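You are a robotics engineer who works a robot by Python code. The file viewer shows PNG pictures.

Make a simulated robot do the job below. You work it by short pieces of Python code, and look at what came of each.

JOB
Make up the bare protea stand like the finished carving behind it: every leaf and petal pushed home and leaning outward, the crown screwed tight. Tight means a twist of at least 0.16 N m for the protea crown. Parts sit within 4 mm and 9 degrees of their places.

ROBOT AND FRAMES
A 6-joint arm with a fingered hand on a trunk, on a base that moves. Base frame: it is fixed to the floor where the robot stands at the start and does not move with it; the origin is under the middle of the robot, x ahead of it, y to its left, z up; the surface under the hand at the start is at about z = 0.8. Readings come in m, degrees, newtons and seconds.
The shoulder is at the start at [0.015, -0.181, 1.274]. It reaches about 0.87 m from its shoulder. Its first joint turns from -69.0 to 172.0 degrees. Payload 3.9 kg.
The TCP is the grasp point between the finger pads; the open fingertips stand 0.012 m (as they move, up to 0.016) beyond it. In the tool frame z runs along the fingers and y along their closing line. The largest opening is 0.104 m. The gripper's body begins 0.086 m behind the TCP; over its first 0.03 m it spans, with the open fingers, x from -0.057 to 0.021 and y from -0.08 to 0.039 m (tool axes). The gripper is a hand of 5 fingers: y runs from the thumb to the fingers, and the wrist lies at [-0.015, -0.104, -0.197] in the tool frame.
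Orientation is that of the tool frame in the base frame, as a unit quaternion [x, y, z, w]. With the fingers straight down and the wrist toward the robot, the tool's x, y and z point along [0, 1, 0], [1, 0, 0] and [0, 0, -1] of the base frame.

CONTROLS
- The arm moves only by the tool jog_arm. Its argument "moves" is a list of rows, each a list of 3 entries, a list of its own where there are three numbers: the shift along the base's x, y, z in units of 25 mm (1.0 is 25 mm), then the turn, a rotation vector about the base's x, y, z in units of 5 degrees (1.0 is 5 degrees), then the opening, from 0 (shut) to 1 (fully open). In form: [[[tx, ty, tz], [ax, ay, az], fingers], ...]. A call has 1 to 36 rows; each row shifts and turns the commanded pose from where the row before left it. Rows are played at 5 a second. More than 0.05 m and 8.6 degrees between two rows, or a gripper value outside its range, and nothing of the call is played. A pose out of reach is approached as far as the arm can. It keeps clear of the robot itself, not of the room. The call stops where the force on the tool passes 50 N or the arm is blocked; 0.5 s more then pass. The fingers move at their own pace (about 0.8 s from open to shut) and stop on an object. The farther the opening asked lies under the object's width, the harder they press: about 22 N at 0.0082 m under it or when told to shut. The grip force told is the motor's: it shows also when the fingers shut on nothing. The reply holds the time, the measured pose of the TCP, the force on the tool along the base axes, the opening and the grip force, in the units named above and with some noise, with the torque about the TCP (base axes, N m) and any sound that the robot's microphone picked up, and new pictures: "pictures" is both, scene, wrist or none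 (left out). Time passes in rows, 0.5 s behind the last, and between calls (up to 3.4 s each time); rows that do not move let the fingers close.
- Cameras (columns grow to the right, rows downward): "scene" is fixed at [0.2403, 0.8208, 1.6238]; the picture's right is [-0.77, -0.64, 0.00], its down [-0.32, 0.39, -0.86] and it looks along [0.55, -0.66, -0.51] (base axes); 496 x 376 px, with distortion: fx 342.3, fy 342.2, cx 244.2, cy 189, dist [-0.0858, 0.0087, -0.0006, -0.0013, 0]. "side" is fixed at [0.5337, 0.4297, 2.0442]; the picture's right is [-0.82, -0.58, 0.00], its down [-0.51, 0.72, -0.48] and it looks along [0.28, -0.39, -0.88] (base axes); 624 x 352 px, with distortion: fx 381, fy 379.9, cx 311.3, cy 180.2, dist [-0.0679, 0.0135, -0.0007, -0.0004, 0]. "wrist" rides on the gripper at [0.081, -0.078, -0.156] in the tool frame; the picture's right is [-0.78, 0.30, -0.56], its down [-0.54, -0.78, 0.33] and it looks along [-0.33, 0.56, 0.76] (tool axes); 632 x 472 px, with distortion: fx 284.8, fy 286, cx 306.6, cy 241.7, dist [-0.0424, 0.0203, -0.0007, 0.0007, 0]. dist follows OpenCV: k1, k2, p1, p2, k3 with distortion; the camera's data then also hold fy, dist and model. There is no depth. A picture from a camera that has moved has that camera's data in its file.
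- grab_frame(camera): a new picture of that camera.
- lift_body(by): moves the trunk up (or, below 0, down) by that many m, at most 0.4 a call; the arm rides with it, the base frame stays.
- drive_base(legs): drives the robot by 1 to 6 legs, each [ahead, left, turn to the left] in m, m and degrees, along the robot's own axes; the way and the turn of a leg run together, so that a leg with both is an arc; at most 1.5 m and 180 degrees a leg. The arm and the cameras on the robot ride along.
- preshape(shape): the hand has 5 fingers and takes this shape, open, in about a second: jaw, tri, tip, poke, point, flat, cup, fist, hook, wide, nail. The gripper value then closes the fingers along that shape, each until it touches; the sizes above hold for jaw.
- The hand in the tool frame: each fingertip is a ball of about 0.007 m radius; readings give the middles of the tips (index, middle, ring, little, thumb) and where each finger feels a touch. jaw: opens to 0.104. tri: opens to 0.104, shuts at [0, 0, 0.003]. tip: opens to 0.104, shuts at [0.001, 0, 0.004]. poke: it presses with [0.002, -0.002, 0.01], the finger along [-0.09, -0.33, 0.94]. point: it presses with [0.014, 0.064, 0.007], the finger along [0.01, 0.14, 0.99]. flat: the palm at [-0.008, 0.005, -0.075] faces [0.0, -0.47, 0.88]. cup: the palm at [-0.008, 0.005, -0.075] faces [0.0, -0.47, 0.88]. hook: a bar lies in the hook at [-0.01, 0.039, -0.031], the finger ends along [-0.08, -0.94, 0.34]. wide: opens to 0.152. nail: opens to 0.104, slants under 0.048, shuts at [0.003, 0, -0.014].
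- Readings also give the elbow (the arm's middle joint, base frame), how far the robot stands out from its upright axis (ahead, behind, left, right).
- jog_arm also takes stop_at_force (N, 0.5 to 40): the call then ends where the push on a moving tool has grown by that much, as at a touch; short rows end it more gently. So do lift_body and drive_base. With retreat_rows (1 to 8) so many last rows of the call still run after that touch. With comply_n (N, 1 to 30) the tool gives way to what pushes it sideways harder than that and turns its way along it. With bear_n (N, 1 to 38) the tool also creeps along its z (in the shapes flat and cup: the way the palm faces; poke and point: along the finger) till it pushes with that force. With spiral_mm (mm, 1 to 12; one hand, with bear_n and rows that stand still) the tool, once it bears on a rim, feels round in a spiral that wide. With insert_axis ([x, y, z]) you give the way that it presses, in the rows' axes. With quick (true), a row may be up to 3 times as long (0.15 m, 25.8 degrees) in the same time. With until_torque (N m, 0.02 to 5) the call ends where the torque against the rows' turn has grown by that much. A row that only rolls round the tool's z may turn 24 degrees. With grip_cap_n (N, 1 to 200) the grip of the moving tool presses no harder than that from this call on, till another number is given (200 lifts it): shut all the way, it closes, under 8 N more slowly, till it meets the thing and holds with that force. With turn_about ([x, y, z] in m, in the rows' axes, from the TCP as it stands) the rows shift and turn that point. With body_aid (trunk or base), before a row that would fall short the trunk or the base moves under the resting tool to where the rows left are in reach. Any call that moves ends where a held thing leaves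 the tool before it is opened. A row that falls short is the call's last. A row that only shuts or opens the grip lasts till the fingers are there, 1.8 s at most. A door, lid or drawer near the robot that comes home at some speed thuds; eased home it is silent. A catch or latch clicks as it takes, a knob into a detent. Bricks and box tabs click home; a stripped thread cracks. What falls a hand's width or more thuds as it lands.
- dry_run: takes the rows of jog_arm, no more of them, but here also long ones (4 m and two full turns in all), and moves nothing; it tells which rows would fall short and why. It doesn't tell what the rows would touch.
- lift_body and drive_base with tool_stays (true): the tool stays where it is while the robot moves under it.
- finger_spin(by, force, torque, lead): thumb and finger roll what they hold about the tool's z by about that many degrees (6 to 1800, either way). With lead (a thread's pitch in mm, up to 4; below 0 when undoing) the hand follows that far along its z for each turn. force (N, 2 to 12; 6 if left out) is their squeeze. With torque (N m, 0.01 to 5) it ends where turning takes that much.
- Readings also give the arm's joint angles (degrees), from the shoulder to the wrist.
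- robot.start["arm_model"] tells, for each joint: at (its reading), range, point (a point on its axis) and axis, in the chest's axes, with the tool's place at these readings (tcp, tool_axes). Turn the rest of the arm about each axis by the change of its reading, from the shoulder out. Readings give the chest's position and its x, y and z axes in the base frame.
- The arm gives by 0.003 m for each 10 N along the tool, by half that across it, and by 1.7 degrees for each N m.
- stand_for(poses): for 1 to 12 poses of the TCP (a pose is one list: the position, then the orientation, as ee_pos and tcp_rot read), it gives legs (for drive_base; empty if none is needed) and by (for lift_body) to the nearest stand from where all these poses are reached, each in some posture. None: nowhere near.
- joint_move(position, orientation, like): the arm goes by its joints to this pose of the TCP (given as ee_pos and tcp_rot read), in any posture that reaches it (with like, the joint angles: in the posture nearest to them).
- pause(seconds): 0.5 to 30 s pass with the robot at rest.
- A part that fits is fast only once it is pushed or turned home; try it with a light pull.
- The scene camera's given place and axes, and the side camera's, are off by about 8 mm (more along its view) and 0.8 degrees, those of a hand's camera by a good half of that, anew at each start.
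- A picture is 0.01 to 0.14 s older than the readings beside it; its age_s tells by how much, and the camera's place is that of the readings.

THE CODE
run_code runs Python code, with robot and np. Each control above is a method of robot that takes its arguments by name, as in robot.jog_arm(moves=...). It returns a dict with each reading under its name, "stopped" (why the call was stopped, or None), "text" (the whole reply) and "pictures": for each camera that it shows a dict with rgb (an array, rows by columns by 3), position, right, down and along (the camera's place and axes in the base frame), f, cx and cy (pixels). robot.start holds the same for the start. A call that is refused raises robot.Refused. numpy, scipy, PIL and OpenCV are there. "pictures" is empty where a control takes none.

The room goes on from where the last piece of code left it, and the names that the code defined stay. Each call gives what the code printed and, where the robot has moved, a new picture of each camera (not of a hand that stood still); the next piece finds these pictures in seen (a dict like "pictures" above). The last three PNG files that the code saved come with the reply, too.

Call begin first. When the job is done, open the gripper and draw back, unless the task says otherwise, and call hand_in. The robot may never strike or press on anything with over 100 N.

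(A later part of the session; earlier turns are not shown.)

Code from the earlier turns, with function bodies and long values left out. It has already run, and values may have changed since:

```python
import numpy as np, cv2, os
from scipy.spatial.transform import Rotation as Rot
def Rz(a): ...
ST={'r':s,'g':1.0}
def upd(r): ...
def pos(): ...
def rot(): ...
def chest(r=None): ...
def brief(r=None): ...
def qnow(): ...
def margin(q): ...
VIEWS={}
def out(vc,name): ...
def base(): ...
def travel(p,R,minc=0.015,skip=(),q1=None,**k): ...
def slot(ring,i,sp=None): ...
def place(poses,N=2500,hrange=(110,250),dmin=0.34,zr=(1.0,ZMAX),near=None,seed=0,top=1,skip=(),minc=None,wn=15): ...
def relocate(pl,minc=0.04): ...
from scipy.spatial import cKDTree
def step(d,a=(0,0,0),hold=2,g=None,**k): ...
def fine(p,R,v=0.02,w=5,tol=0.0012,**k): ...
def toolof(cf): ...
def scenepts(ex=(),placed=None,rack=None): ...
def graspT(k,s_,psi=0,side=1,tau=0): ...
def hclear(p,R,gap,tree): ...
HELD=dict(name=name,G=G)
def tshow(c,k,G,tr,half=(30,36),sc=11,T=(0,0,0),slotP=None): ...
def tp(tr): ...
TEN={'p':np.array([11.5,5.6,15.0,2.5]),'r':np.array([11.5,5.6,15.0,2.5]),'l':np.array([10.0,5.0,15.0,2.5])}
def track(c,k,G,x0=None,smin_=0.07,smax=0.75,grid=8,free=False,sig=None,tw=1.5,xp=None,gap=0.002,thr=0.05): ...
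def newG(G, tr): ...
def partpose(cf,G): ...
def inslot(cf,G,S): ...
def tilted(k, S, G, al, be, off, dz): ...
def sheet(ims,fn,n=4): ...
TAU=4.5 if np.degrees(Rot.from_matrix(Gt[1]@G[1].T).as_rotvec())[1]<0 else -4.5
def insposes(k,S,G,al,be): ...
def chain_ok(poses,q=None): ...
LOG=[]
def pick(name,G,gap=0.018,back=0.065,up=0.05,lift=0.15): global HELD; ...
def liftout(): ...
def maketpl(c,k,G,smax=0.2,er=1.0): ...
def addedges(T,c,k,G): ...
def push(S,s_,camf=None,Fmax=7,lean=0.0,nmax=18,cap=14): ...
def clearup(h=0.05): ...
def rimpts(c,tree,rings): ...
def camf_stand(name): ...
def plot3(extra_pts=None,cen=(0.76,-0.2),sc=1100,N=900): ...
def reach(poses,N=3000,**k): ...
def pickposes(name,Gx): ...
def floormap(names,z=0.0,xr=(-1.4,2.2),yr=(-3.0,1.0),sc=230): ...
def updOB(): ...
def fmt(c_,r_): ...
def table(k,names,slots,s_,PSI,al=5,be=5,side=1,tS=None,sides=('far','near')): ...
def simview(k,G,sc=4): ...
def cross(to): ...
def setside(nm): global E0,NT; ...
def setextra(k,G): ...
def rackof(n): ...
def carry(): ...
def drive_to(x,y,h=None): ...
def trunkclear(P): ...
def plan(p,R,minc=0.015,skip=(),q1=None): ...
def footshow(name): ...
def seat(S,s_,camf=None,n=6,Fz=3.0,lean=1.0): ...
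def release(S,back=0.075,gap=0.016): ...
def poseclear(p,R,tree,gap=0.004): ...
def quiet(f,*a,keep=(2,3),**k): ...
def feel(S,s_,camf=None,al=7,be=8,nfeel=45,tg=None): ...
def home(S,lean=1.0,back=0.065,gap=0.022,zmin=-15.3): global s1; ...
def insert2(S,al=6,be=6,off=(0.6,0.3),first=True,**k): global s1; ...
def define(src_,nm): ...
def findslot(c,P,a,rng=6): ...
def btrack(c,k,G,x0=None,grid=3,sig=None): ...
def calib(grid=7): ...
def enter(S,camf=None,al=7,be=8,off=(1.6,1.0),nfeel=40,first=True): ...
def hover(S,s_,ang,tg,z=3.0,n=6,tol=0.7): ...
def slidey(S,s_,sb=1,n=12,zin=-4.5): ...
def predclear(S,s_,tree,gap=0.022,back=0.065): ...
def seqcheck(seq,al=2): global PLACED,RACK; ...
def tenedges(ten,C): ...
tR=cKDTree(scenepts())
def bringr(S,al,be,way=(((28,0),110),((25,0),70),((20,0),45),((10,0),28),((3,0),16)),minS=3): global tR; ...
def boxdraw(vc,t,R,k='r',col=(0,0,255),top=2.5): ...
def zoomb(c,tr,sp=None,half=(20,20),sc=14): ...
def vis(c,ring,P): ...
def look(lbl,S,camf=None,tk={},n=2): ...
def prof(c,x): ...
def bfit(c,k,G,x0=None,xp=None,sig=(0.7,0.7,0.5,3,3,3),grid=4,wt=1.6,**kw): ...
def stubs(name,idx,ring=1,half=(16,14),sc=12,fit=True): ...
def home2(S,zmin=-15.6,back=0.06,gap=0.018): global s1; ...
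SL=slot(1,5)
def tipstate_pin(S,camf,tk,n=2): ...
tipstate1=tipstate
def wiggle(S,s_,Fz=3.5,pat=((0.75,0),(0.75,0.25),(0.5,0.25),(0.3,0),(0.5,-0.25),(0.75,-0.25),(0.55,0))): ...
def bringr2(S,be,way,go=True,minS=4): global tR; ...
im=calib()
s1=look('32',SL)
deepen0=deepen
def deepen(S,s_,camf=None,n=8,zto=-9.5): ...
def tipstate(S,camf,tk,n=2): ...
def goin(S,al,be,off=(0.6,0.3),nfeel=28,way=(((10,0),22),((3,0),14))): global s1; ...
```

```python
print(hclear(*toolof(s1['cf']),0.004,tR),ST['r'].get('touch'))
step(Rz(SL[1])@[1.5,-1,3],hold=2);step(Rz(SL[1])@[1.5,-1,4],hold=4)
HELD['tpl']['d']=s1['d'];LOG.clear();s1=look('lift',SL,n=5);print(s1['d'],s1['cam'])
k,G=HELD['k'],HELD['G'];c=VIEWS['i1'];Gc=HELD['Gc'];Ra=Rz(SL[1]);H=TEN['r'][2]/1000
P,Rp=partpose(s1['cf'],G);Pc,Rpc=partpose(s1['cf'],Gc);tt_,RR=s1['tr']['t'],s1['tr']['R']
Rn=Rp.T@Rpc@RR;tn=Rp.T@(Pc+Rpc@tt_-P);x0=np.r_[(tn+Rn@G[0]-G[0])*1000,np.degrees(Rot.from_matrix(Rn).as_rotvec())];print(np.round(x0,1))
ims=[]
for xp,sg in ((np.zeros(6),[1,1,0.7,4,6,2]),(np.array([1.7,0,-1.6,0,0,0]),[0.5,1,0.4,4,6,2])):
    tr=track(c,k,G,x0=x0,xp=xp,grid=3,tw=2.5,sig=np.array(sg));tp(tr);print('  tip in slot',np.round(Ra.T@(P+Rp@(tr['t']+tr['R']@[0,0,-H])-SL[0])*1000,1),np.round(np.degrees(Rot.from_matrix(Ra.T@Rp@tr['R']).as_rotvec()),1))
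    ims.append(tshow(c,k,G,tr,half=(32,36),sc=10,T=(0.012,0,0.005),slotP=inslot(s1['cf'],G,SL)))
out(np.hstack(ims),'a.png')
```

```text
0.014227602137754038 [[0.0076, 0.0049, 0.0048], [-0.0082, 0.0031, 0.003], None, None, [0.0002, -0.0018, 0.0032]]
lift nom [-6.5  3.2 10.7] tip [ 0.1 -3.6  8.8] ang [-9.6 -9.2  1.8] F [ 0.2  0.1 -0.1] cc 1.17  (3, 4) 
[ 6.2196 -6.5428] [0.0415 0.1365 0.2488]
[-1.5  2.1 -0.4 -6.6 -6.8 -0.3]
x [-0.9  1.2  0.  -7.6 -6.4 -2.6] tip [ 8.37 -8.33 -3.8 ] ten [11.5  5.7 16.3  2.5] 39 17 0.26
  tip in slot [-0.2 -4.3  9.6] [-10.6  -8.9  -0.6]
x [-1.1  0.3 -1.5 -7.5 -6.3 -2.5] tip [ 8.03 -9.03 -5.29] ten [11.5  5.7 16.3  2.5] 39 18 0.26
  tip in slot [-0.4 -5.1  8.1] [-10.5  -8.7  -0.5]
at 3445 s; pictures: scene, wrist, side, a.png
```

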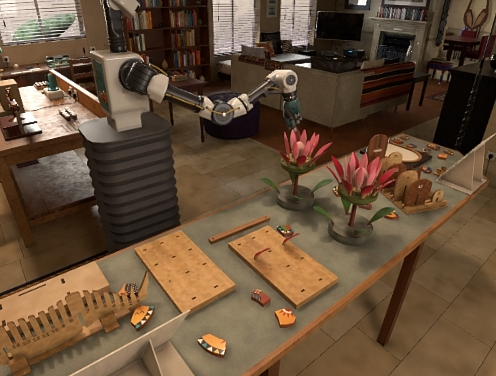

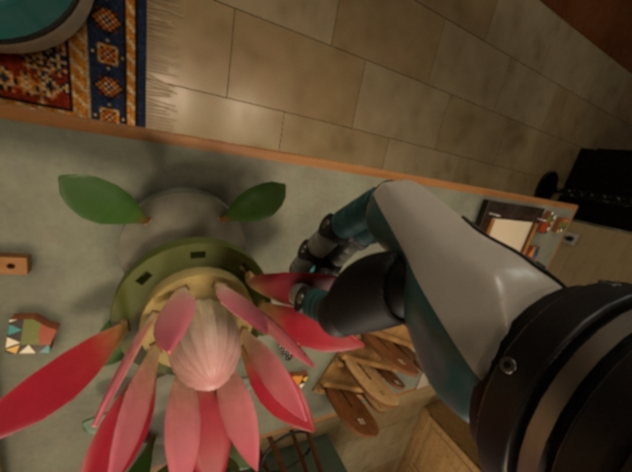

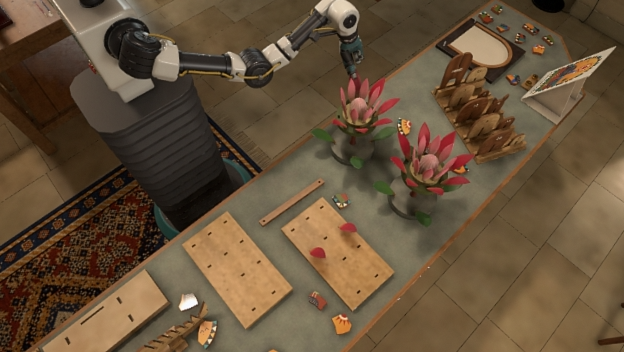

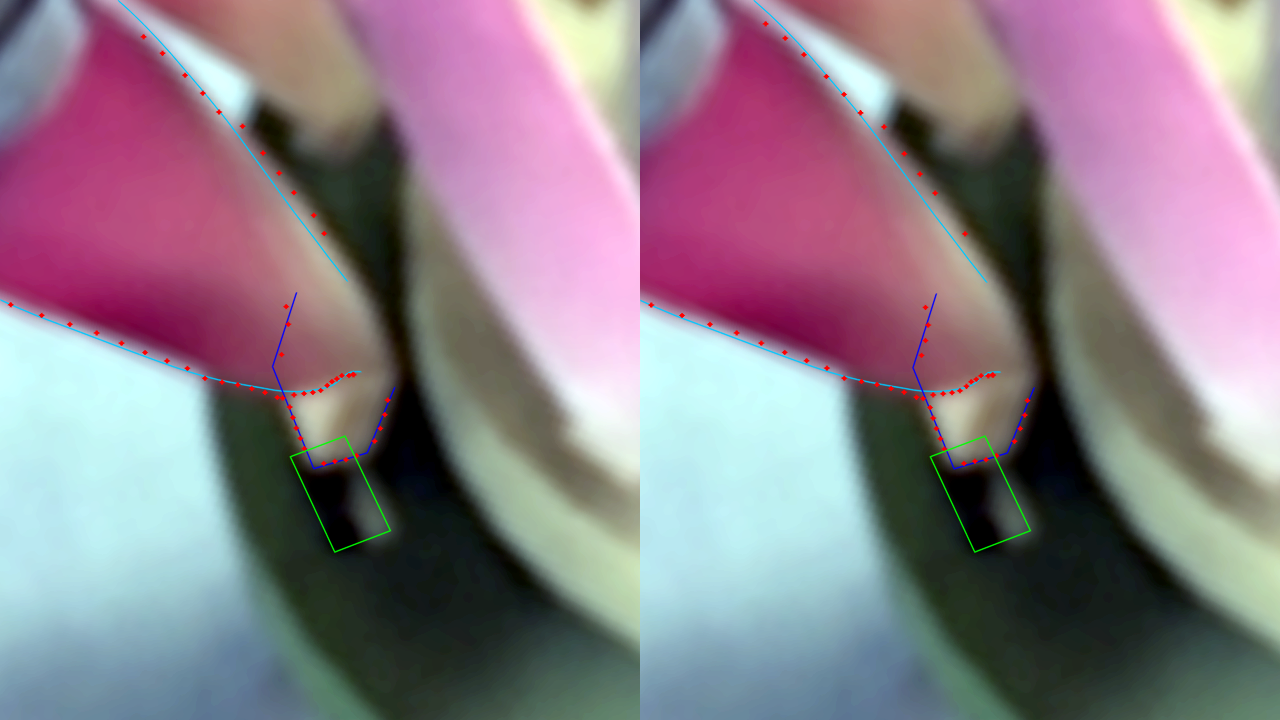

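```python
def setcal(c,tr,along=0.0):
    k,G=HELD['k'],HELD['G'];tr=dict(tr);dv=tr['t']+tr['R']@[0,0,-0.012]-tr['pc']['position'];tr['t']=tr['t']+dv/np.linalg.norm(dv)*along/1000
    G2=newG(G,tr);T=maketpl(c,k,G2);ok_=T['F'][:,2]>np.log(30)
    for k_ in ('uv','X','F','w','u0'): T[k_]=T[k_][ok_]
    HELD.update(Gc=G2,tpl=addedges(T,c,k,G2),cal=tr)
setcal(c,tr,2.2);LOG.clear();s1=look('new',SL)
print(poseclear(*tilted('r',SL,HELD['Gc'],5,-6,(0.6,0),3),tR),poseclear(*tilted('r',SL,HELD['Gc'],0,0,(0,0),-17),tR),chain_ok([tilted('r',SL,HELD['Gc'],5,-6,(0.6,0),3),tilted('r',SL,HELD['Gc'],0,0,(0,0),-17)]))
tg=np.array([0.7,-0.2]);HELD['tg']=tg
s1=hover(SL,s1,(-6,-5,0),tg,z=6,n=3);s1=hover(SL,s1,(-6,-5,0),tg,z=3.3,n=4)
s1=feel(SL,s1,None,5,-6,nfeel=14);print(s1['ok']);sheet(LOG[-1::-2][::-1][-7:],'a.png',7)
```

```text
new nom [-0.5 -6.1  6.7] tip [-0.3 -6.2  6.6] ang [-10.5  -8.8  -0.4] F [ 0.2  0.1 -0.1] cc 1.38  (2, 4) 
(24, 12, -16, 'op4') (35, 1, -31, 'stand') -1
hover nom [ 0.2 -0.6  7.4] tip [-3.8 -0.6  9.2] ang [-7.  -3.2 -0.6] F [-0.2  0.1 -0.2] cc 1.28  (2, 4) 
hover nom [ 3.9 -0.2  6.9] tip [-0.4 -0.1  8.8] ang [-6.8 -4.2 -0.9] F [-0.1 -0.1 -0.7] cc 1.3  (2, 4) 
hover nom [4.4 0.1 6.1] tip [ 1.3 -1.4  7.6] ang [-7.6 -5.  -0.5] F [ 0.4 -0.1  0. ] cc 1.32  (2, 4) 
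hover nom [3.3 0.5 1.7] tip [ 0.4 -1.   3.1] ang [-7.6 -5.1 -0.4] F [-0.1  0.2 -0.1] cc 1.29  (2, 4) 
hover nom [3.7 1.5 0.9] tip [ 0.8 -0.1  2.4] ang [-7.6 -5.1 -0.5] F [0.4 0.3 0. ] cc 1.31  (2, 4) 
feel nom [3.4 1.6 0.9] tip [0.9 0.  2.2] ang [-7.5 -5.3 -0.5] F [ 0.2  0.  -0.1] cc 1.31  (2, 4) 
feel nom [3.7 1.  0.8] tip [ 1.2 -0.8  2. ] ang [-7.7 -5.3 -0.3] F [-0.1 -0.1  0.1] cc 1.29  (2, 5) 
feel nom [ 3.3  2.2 -0.6] tip [0.7 1.  0.7] ang [-7.3 -5.2 -0.5] F [0.1 0.2 0. ] cc 1.27  (2, 4) 
feel nom [ 3.4  1.5 -2.2] tip [ 0.2  0.1 -0.6] ang [-7.5 -4.9 -0.5] F [-0.1 -0.5 -0.1] cc 1.28  (2, 4) 
feel nom [ 4.6  0.9 -1.6] tip [ 1.6  0.2 -0.2] ang [-7.1 -5.  -0.6] F [ 0.2 -0.2 -0.3] cc 1.3  (2, 4) 
feel nom [ 3.2  1.  -3. ] tip [ 0.6 -0.2 -1.7] ang [-7.4 -5.2 -0.4] F [-0.2  0.2 -0.1] cc 1.3  (2, 4) 
feel nom [ 3.3  1.2 -3.4] tip [ 0.9 -0.3 -2.2] ang [-7.6 -5.4 -0.4] F [-0.  -0.4 -0. ] cc 1.25  (2, 4) 
feel nom [ 3.6  1.4 -4.4] tip [ 0.8 -0.1 -3.1] ang [-7.6 -5.3 -0.5] F [ 0.1 -0.1 -0.2] cc 1.23  (2, 4) 
feel nom [ 3.4  1.8 -5.4] tip [ 0.6 -0.2 -4. ] ang [-7.9 -5.2 -0.3] F [ 0.2 -0.1  0.1] cc 1.22  (2, 4) 
deep nom [ 4.   1.8 -6.3] tip [ 1.  -0.1 -4.6] ang [-5.3 -2.6 -0.3] F [-0.3 -0.4 -0.1] cc 1.21  (2, 5) 
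deep nom [ 4.2  2.  -5.5] tip [ 1.1  0.3 -3.8] ang [-2.7 -0.7 -0.4] F [ 0.1 -0.2 -0.2] cc 1.2  (2, 7) 
deep nom [ 4.2  1.7 -6.7] tip [ 1.   0.2 -5.1] ang [-0.6 -0.6 -0.4] F [-0.2 -0.2 -0.3] cc 1.17  (2, 9) 
deep nom [ 3.8  1.3 -9.3] tip [ 0.6  0.1 -7.6] ang [-0.6 -0.5 -0.5] F [ 0.1  0.4 -0.1] cc 1.17  (2, 9) 
deep nom [ 3.5  1.4 -9.4] tip [ 1.3  1.1 -8.3] ang [-0.1 -1.2 -0.8] F [ 0.3  0.2 -0.2] cc 1.05  (2, 9) 
deep nom [  3.9   1.5 -11.2] tip [ 0.7  1.1 -9.5] ang [-0.1  0.  -0.7] F [-0.  -0.5 -0.4] cc 1.1  (2, 9) 
True
at 3469 s; pictures: scene, wrist, side, a.png
```

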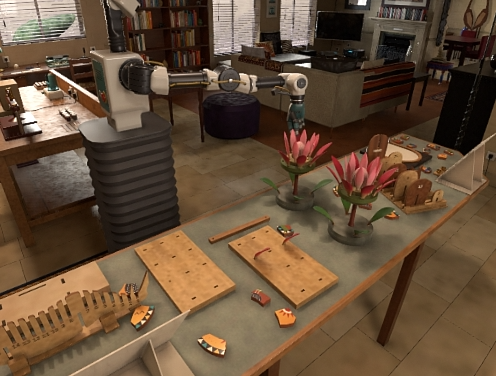

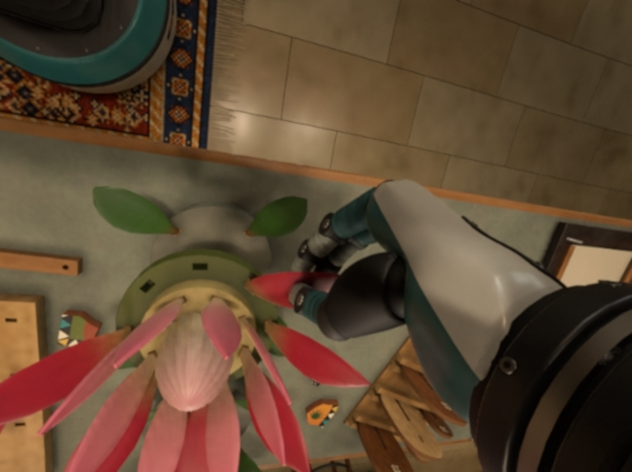

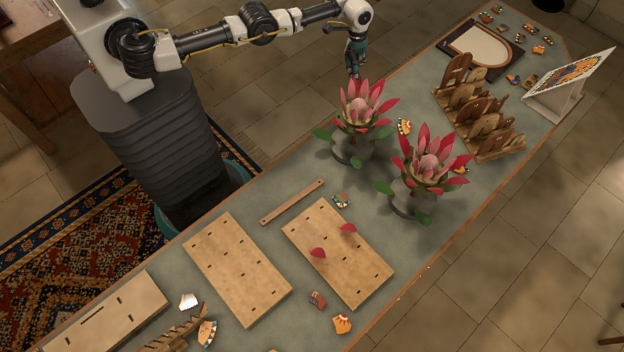

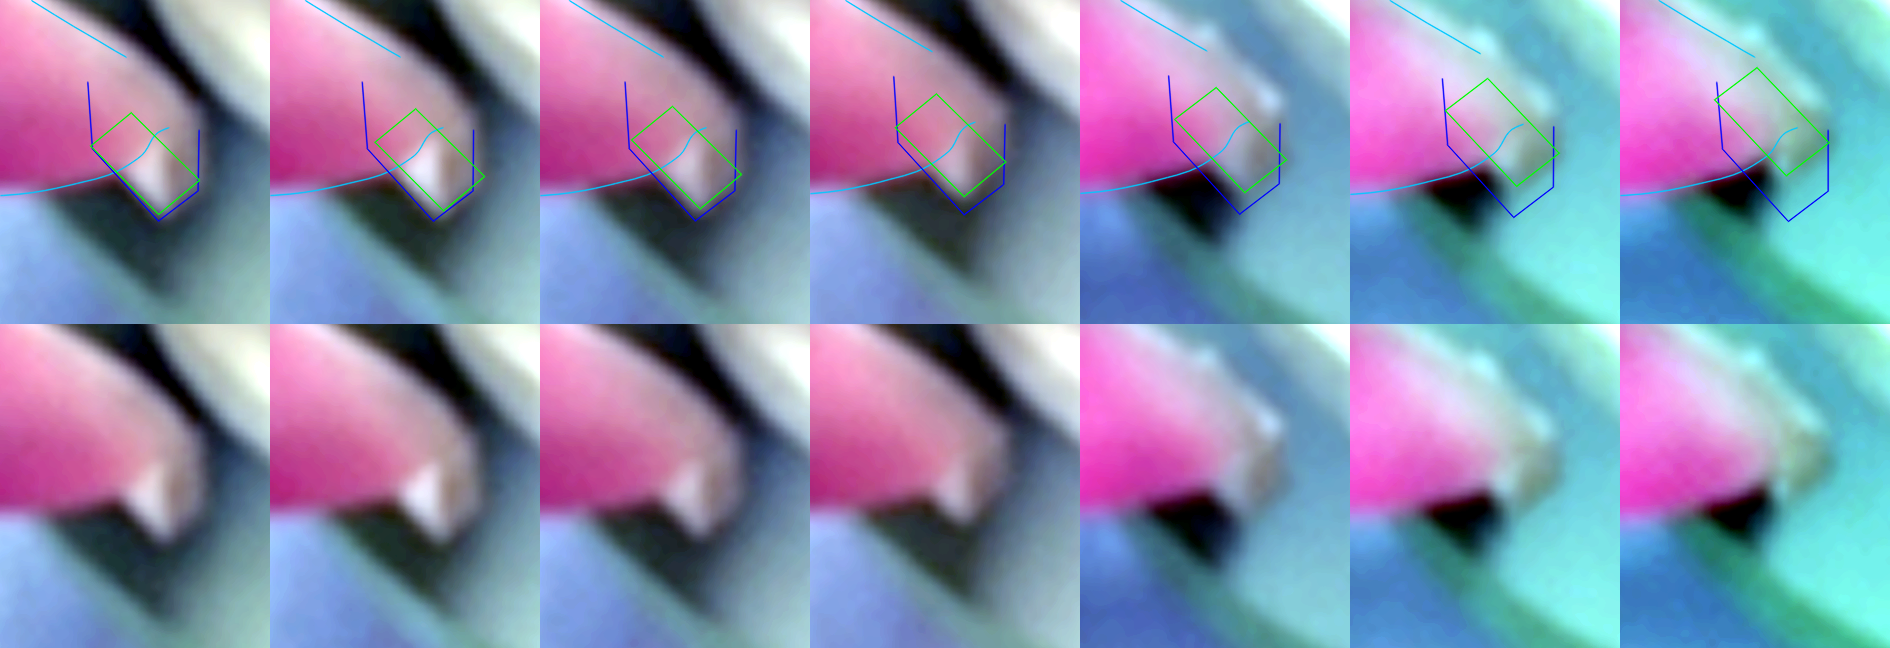

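```python
brief();p_,R_=pos(),rot();Ra=Rz(SL[1]);pe=p_+Ra@[-0.003,0,-0.011]
print(margin(qnow()),chain_ok([(pe,R_)]),[chain_ok([(pe,R_),(pe-d*R_[:,2],R_)]) for d in (0.02,0.04,0.06)],ST['r']['trunk travel left (down, up)'])
print(robot.dry_run(moves=[[((pe-p_)/0.025).tolist(),[0,0,0],0],[(-0.06*R_[:,2]/0.025).tolist(),[0,0,0],0]])['text'])
```

```text
t 3469.0 p [ 0.9552 -0.422   1.0767] F [-0.2, -0.2, 0.6] T [0.01, -0.01, 0.02] gap 0.0072 gf 8.1 q [80.1, 12.1, 0.0, 9.0, -4.2, -88.1, -76.7]  
7.0 -1 [-1, -1, -1] [-0.446, 0.012]
would fall short: row 2 (row 2: the arm is stretched; short by 0.01 m and 0.0 degrees; the last pose is in reach with the trunk moved by -0.05 m; with body_aid the robot looks for a place from which the rows are in reach)
fingertips at the last pose, as now bent (base frame): [[0.995, -0.443, 1.101], [0.983, -0.455, 1.103], [1.003, -0.489, 1.163], [0.997, -0.5, 1.168], [0.982, -0.441, 1.114]]
at 3469 s; pictures: scene, wrist, side
```

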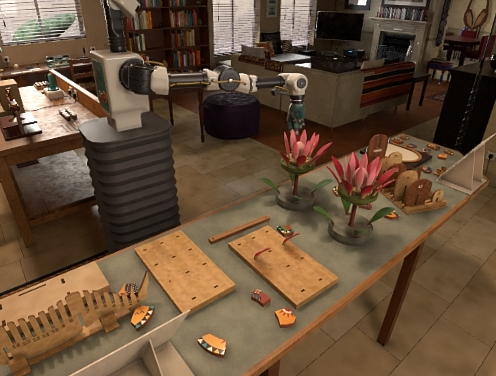

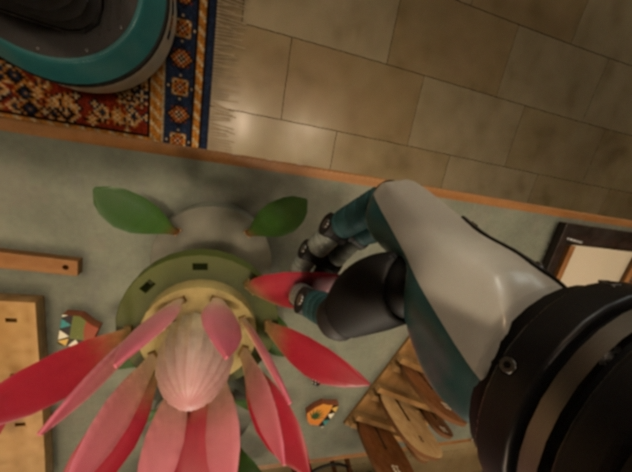

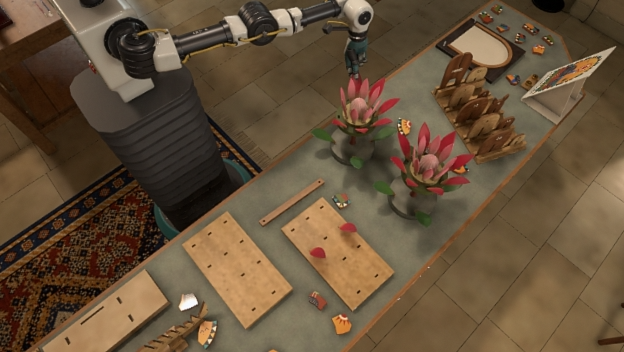

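```python
HELD['pinned']=True;LOG.clear()
for i in range(4):
    p0=pos();r=robot.lift_body(by=-0.025,tool_stays=True,stop_at_force=4);upd(r);print(r['stopped'],np.round((pos()-p0)*1000,1),np.round(qnow(),1))
    step((0,0,0),hold=2);s1=look('trunk',SL)
    if r['stopped'] or np.linalg.norm(pos()-p0)>0.003 or np.linalg.norm(s1['F'])>2.5: break
p_,R_=pos(),rot();pe=p_+Ra@[-0.003,0,-0.011]
print(margin(qnow()),chain_ok([(pe,R_)]),[chain_ok([(pe,R_),(pe-d*R_[:,2],R_)]) for d in (0.02,0.04,0.06)]);sheet(LOG,'a.png',4)
```

```text
None [-0.1  0.1  0.2] [ 76.9  12.3   0.   20.2  -3.5 -96.  -77.2]
trunk nom [  3.6   1.4 -11. ] tip [-0.  -0.  -9.1] ang [-0.6  0.3 -0.5] F [-0.   0.2 -0.3] cc 1.0  (2, 9) 
None [-1.  -1.2  1.1] [  77.8   12.5    0.    24.3   -3.6 -100.5  -77.7]
trunk nom [  3.5   1.5 -10.9] tip [-0. -0. -9.] ang [-0.6  0.3 -0.5] F [ 0.2 -0.  -0. ] cc 1.0  (2, 9) 
None [0.  0.2 0.3] [  79.2   12.6    0.    27.6   -3.8 -104.5  -78.1]
trunk nom [  3.5   1.7 -10.8] tip [ 0.  0. -9.] ang [-0.7  0.2 -0.4] F [0.3 0.1 0.2] cc 1.0  (2, 9) 
None [-1.1  0.3  0.4] [  81.5   12.7    0.    29.4   -4.2 -107.9  -78.6]
trunk nom [  3.7   1.8 -10.9] tip [ 0.   0.  -8.9] ang [-0.7  0.3 -0.3] F [0.1 0.  0.1] cc 1.0  (2, 9) 
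7.200000000000003 7.766916382873674 [np.float64(7.544287675490679), np.float64(7.766916382873674), np.float64(7.766916382873674)]
at 3481 s; pictures: scene, wrist, side, a.png
```

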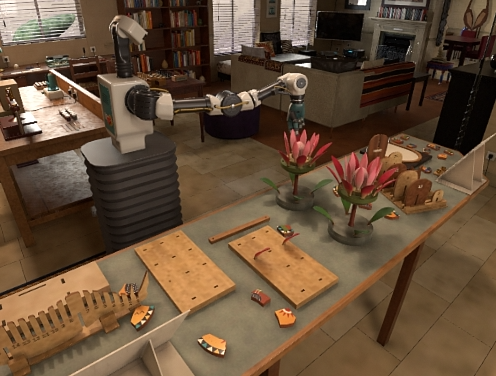

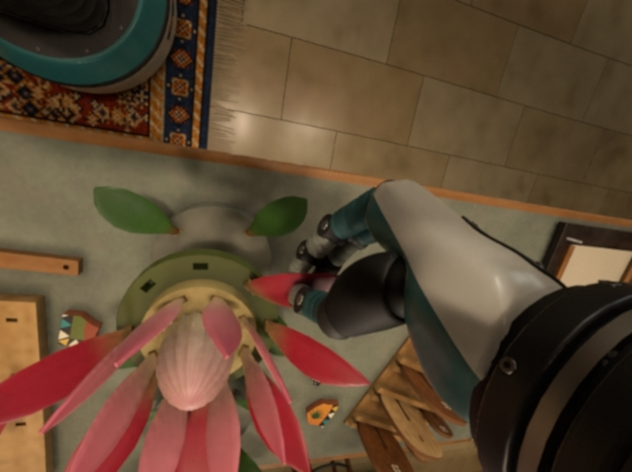

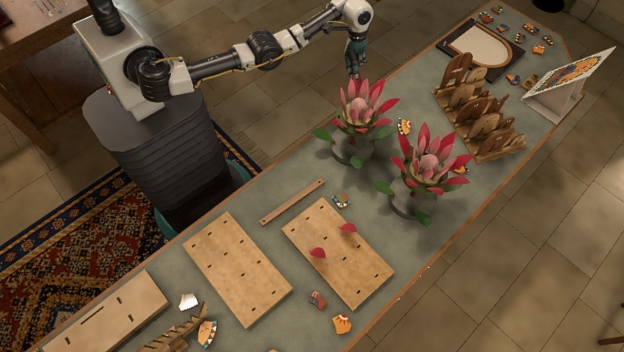

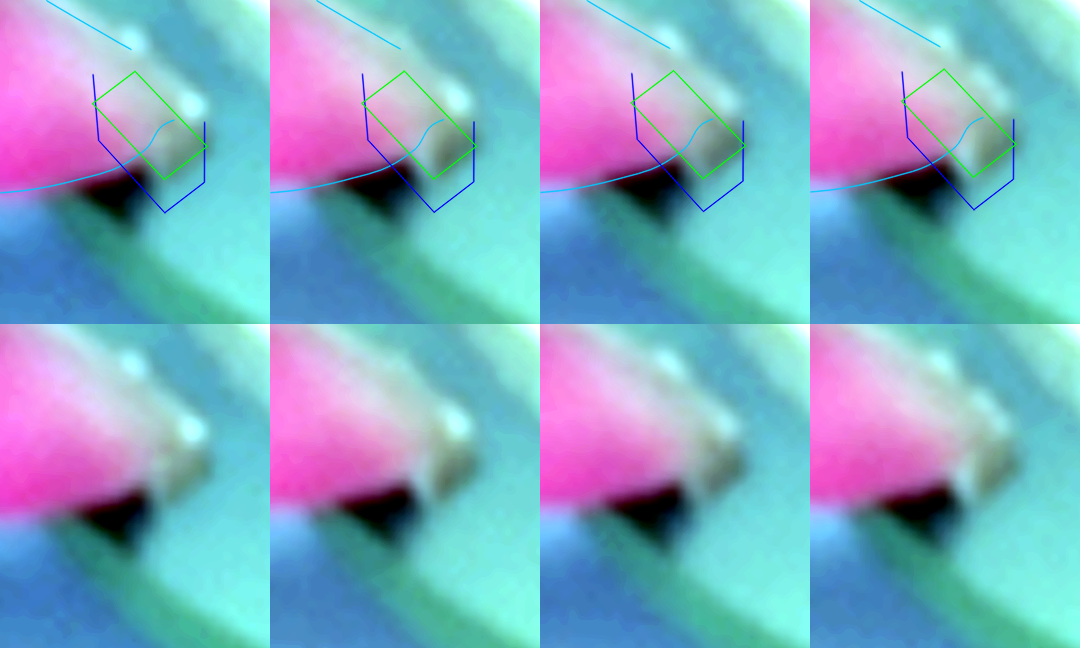

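```python
def home3(S,zmin=-15.8,back=0.06,gap=0.018):
    global s1
    pc_=predclear(S,s1,tR,gap=gap,back=back);print(pc_);assert min(pc_)>6
    s1=quiet(push,S,s1,None,Fmax=2.5,lean=0.6,cap=11,keep=(0,2))
    s1=seat(S,s1,n=4,lean=0.6,Fz=3.3);s1=wiggle(S,s1)
    if s1['tip'][2]<zmin: sheet(LOG[-11::2],'a.png',7);out(release(S,back=back,gap=gap),'b.png')
    else: print('NOT released');sheet(LOG[-7:],'b.png',7)
home3(SL)
```

```text
[34, 29, 46, 66]
... 5 more
push nom [  3.7   1.1 -19. ] tip [ -0.  -0. -17.] ang [-0.5  0.4 -0.6] F [-0.6  0.   2.5] cc 1.0  (2, 9) 
push nom [  3.5   0.8 -19. ] tip [ -0.    0.  -17.2] ang [-0.3  0.1 -0.6] F [1.3 0.2 3.9] cc 1.0  (2, 9) 
seat nom [  2.9   1.  -18.3] tip [  0.    0.  -16.8] ang [-0.4 -0.2 -0.5] F [ 1.9 -0.1  3.3] cc 1.0  (2, 9) 
seat nom [  2.9   0.9 -18.1] tip [  0.    0.  -16.6] ang [-0.4 -0.3 -0.5] F [2.2 0.4 4.5] cc 1.0  (2, 9) 
seat nom [  2.2   0.4 -17.6] tip [  0.    0.  -16.5] ang [-0.2 -0.9 -0.7] F [ 1.6 -0.1  3.2] cc 1.0  (2, 9) 
seat nom [  2.3   0.4 -17.5] tip [  0.    0.  -16.3] ang [-0.3 -0.8 -0.7] F [1.6 0.1 2.9] cc 1.0  (2, 9) 
wig nom [  2.1   1.  -17.6] tip [  0.   -0.  -16.5] ang [-0.6 -0.9 -0.6] F [ 1.9 -0.1  3.7] cc 1.0  (2, 9) 
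wig nom [  2.1   0.7 -17.5] tip [ -0.   -0.  -16.4] ang [-0.4 -0.9 -0.6] F [2.3 0.1 4.4] cc 1.0  (2, 9) 
wig nom [  2.1   0.7 -17.6] tip [ -0.   -0.  -16.5] ang [-0.5 -0.8 -0.6] F [2.2 0.4 4.2] cc 1.0  (2, 9) 
wig nom [  2.1   1.3 -18.3] tip [  0.   -0.  -17.2] ang [-0.6 -0.8 -0.5] F [ 1.9 -0.2  3.9] cc 1.0  (2, 8) 
wig nom [  2.3   1.3 -18.2] tip [  0.   0. -17.] ang [-0.7 -0.7 -0.5] F [ 1.9 -0.1  3.7] cc 1.0  (2, 9) 
wig nom [  2.3   1.3 -18.2] tip [  0.   0. -17.] ang [-0.6 -0.7 -0.5] F [2.2 0.1 3.7] cc 1.0  (2, 9) 
wig nom [  1.5   1.4 -17.7] tip [ -0.   -0.  -16.9] ang [-0.6 -1.2 -0.5] F [ 1.9 -0.1  2.9] cc 1.0  (2, 9)
at 3504 s; pictures: scene, wrist, side, a.png, b.png
```

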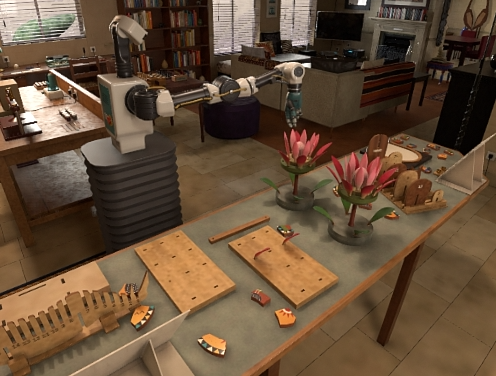

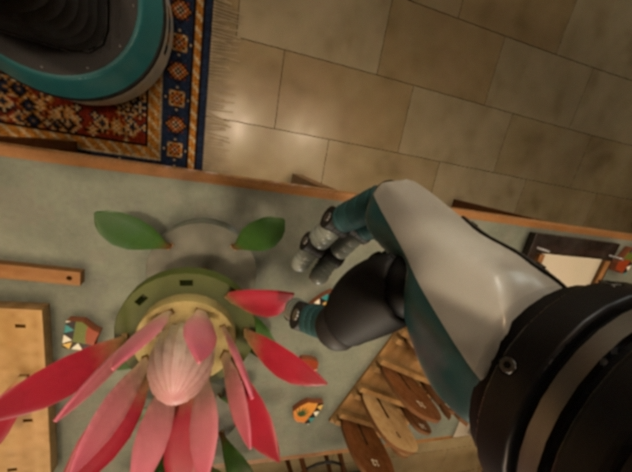

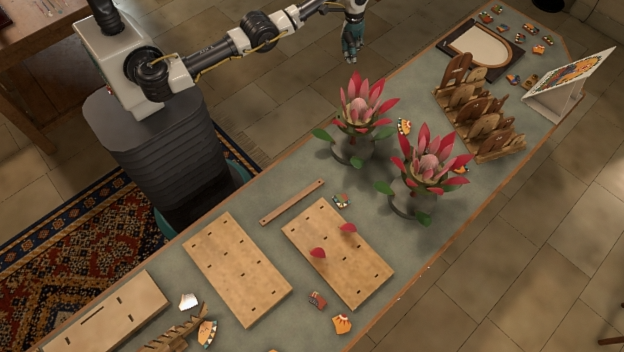

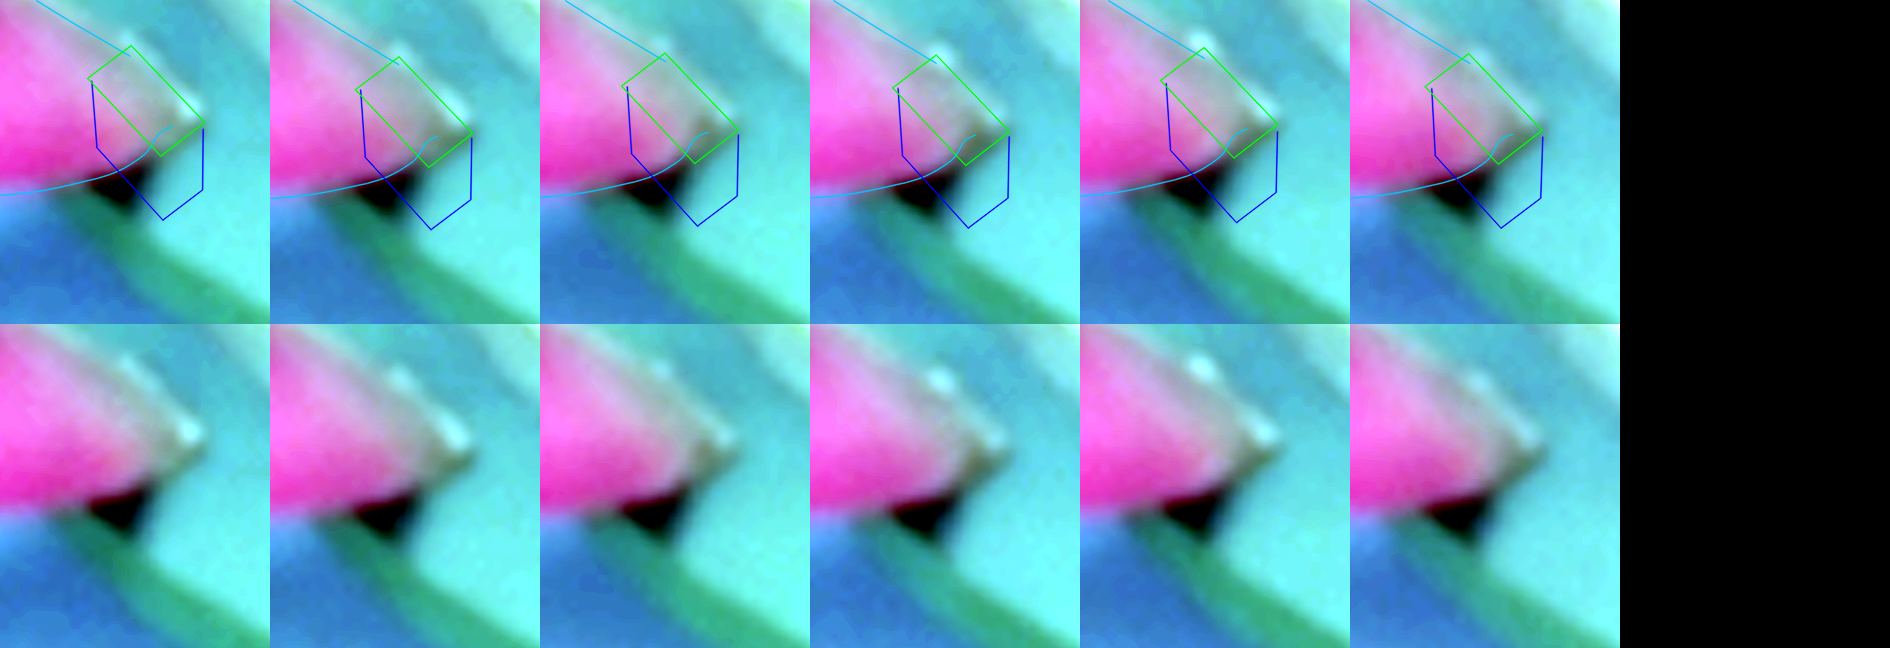

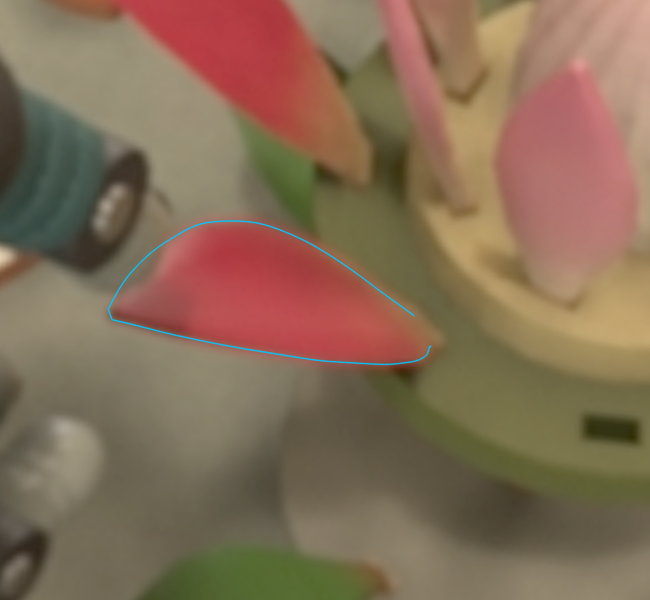

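```python
print(clearup(0.05));updOB();cross('near')
setside('near');updOB()
Gx=graspT('r',0.63,15,1,TAU)
ims=pick('r3',Gx,gap=0.018,up=0.04,lift=0.10);out(np.hstack(ims),'a.png')
```

```text
(np.float64(0.029358227554291544), 'or4')
near [ 0.0223 -0.1022 -9.2   ]
base [ 0.072   0.4178 25.    ] 1.338 S 9.1
pre 0.2 x [-0.1  1.5 -0.  -0.1  0.1  0.4] tip [-0.43  0.64  0.08] ten [11.5  5.7 16.3  2.5] 55 0 0.08
at x [ 0.6 -0.6 -0.  -0.1  0.4  0.5] tip [ 0.07 -1.06  0.27] ten [11.5  5.7 16.3  2.5] 31 0 0.12
grip 7.8 [ 0.48 -0.07  0.16] [[0.0084, 0.0006, 0.0028], [-0.0075, 0.001, 0.0019], None, None, [0.0002, -0.0047, 0.0034]]
out [[0.0079, 0.0014, 0.0034], [-0.0082, 0.0011, 0.0035], None, None, [0.0005, -0.0053, 0.0033]]
lifted x [-0.3 -1.2 -0.   1.1 -0.6  1.2] tip [ 0.47 -0.49 -0.39] ten [11.5  5.7 16.3  2.5] 31 0 0.11
at 3584 s; pictures: scene, wrist, side, a.png
```

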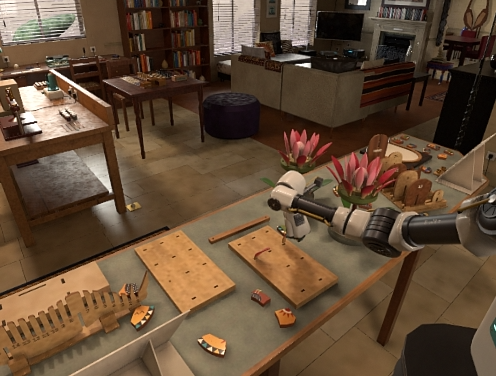

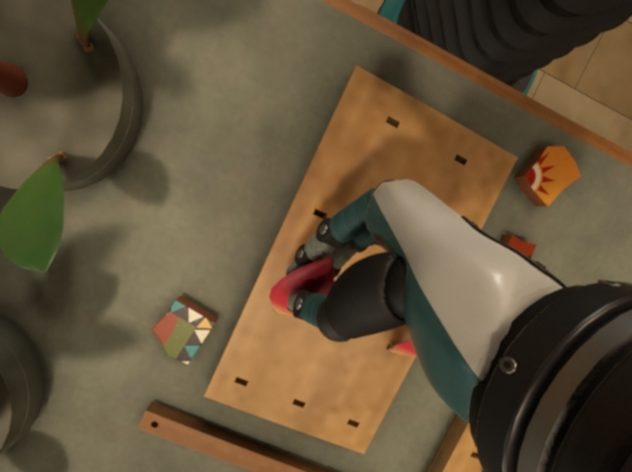

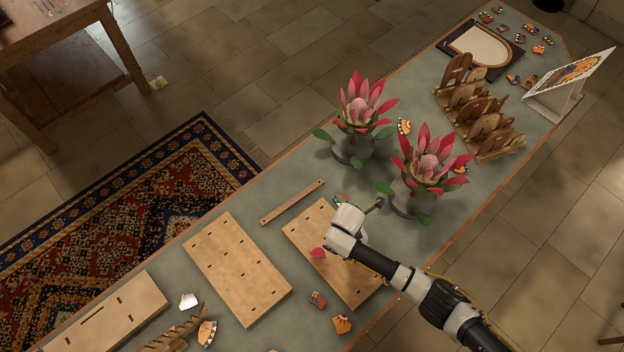

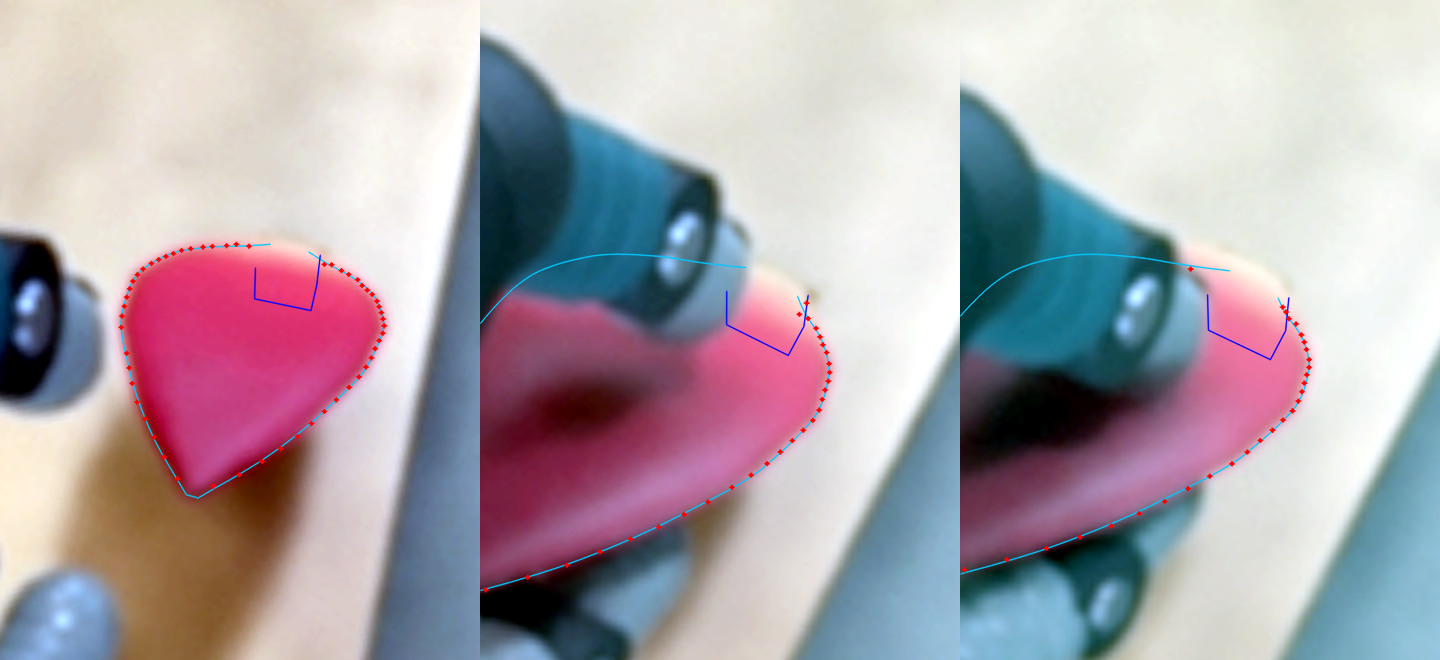

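```python
liftout();updOB();cross('far');print(ST['r'].get('touch'));assert sum(t is not None for t in ST['r']['touch'])>=3
k,G=HELD['k'],HELD['G'];HELD['blind']=np.array([0.0003,-0.0005,0]);HELD['Gc']=G
SL=slot(1,0)
for be_,way in [(7,(((45,0),70,-2),((22,0),40,3),((10,0),22,4),((3,0),14,4))),(7,(((45,0),45,-3),((22,0),32,3),((10,0),22,4),((3,0),14,4)))]: bringr2(SL,be_,way,go=False)
```

```text
up [[0.0081, 0.001, 0.003], [-0.0077, 0.0008, 0.0032], None, None, [0.0003, -0.0053, 0.0031]]
far [  1.3623  -1.073  175.    ]
[[0.0083, 0.0019, 0.0052], [-0.0074, 0.0009, 0.0034], None, None, [0.0004, -0.0044, 0.0036]]
way [(80, 46, 32), (45, 26, 9), (30, 19, -2), (22, 15, -10)]
S 10.5 (np.float64(0.11503823992370149), 'op7') [  1.38  -0.96 163.19   1.34]
way [(76, 50, 32), (44, 28, 9), (30, 19, -2), (22, 15, -10)]
S 11.7 (np.float64(0.11503808866171122), 'op7') [  1.34  -0.92 145.64   1.34]
at 3634 s; pictures: scene, wrist, side
```

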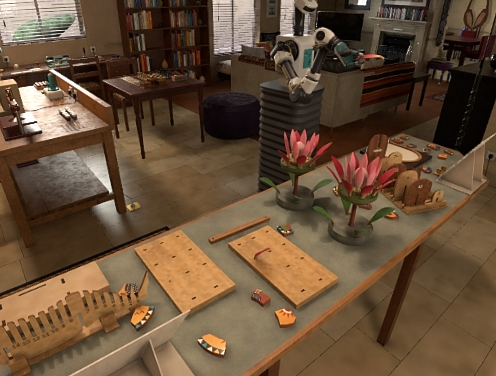

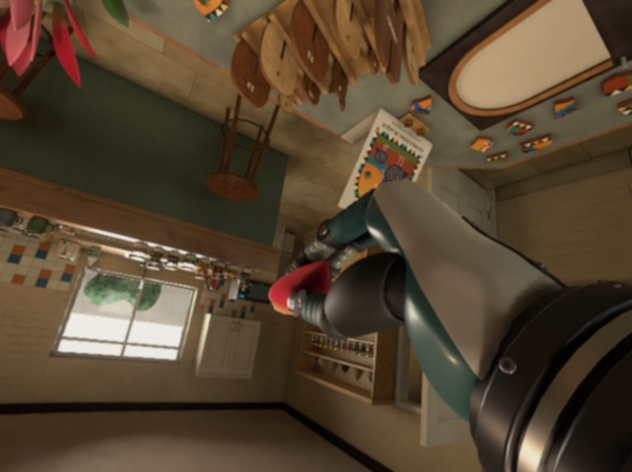

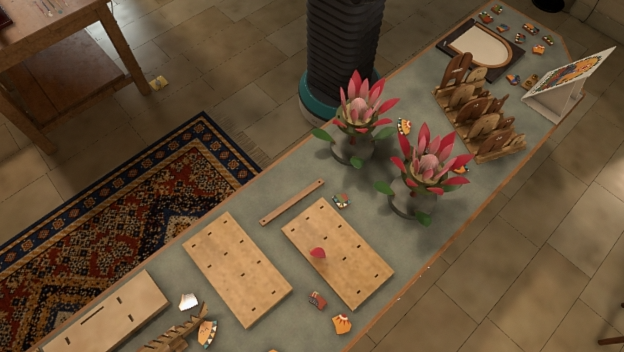

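```python
def bringr2(S,be,way,go=True,minS=3,tol=4):
    global tR
    updOB();tR=cKDTree(scenepts());G_=HELD.get('Gc',HELD['G']);wp=[tilted('r',S,G_,al,be,o,dz) for o,dz,al in way]
    cl=[poseclear(*w,tR)[:3] for w in wp];print('way',cl);assert min(min(c_[:2]) for c_ in cl)>=8
    ps=insposes('r',S,G_,way[-1][2],be)[1:];pf=ps[-1];sk=('model',);ex=[]
    for a_,b_ in ((-tol,tol),(-tol,-tol),(-tol,0)):
        p_,R_=tilted('r',S,G_,a_,b_,(0,0),-17);ex.append((p_,R_) if b_ else (p_-0.055*R_[:,2],R_))
    pl=place(wp+ps+ex+[(pf[0]-0.055*pf[1][:,2],pf[1])],N=10000,hrange=(90,280),wn=3,skip=sk);print('S',round(pl['S'],1),pl['cl'],np.round([pl['x'],pl['y'],pl['h'],pl['z']],2))
    if not go: return
    assert pl['S']>minS
    relocate(pl);print(base(),chest()[0][2])
    travel(*wp[0],minc=0.008);m=chain_ok(wp[1:]+ps);print('margin',m,chain_ok(wp[1:]+ps+ex));assert m>1.5
    fine(*wp[1],stop_at_force=3);return wp
wp=bringr2(SL,7,(((45,0),55,-3),((22,0),36,3),((10,0),22,4),((3,0),14,4)))
im=calib();LOG.clear();s1=look('36',SL);print(s1['tr']['iso']);out(im,'b.png');out(zoomb(s1['c'],s1['tr'],s1['sp']),'a.png')
```

```text
way [(77, 48, 32), (44, 27, 9), (30, 19, -2), (22, 15, -10)]
S 7.0 (np.float64(0.11503938007125647), 'op7') [  1.48  -0.87 175.     1.34]
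[  1.4768  -0.881  175.5   ] 1.3383
margin 7.8829171586084215 7.8829171586084215
cal x [-1.4 -1.   0.1  1.3 -0.7 -2.9] tip [-0.26  2.93 -0.32] ten [11.5  5.7 16.3  2.5] 52 7 0.08
36 nom [21.2 -0.5 35.7] tip [21.2  0.2 34.8] ang [ 7.4 -4.  -1.8] F [ 0.1  0.1 -0. ] cc 1.57 7 (1, 10) 
0.02227426530297838
at 3660 s; pictures: scene, wrist, side, b.png, a.png
```

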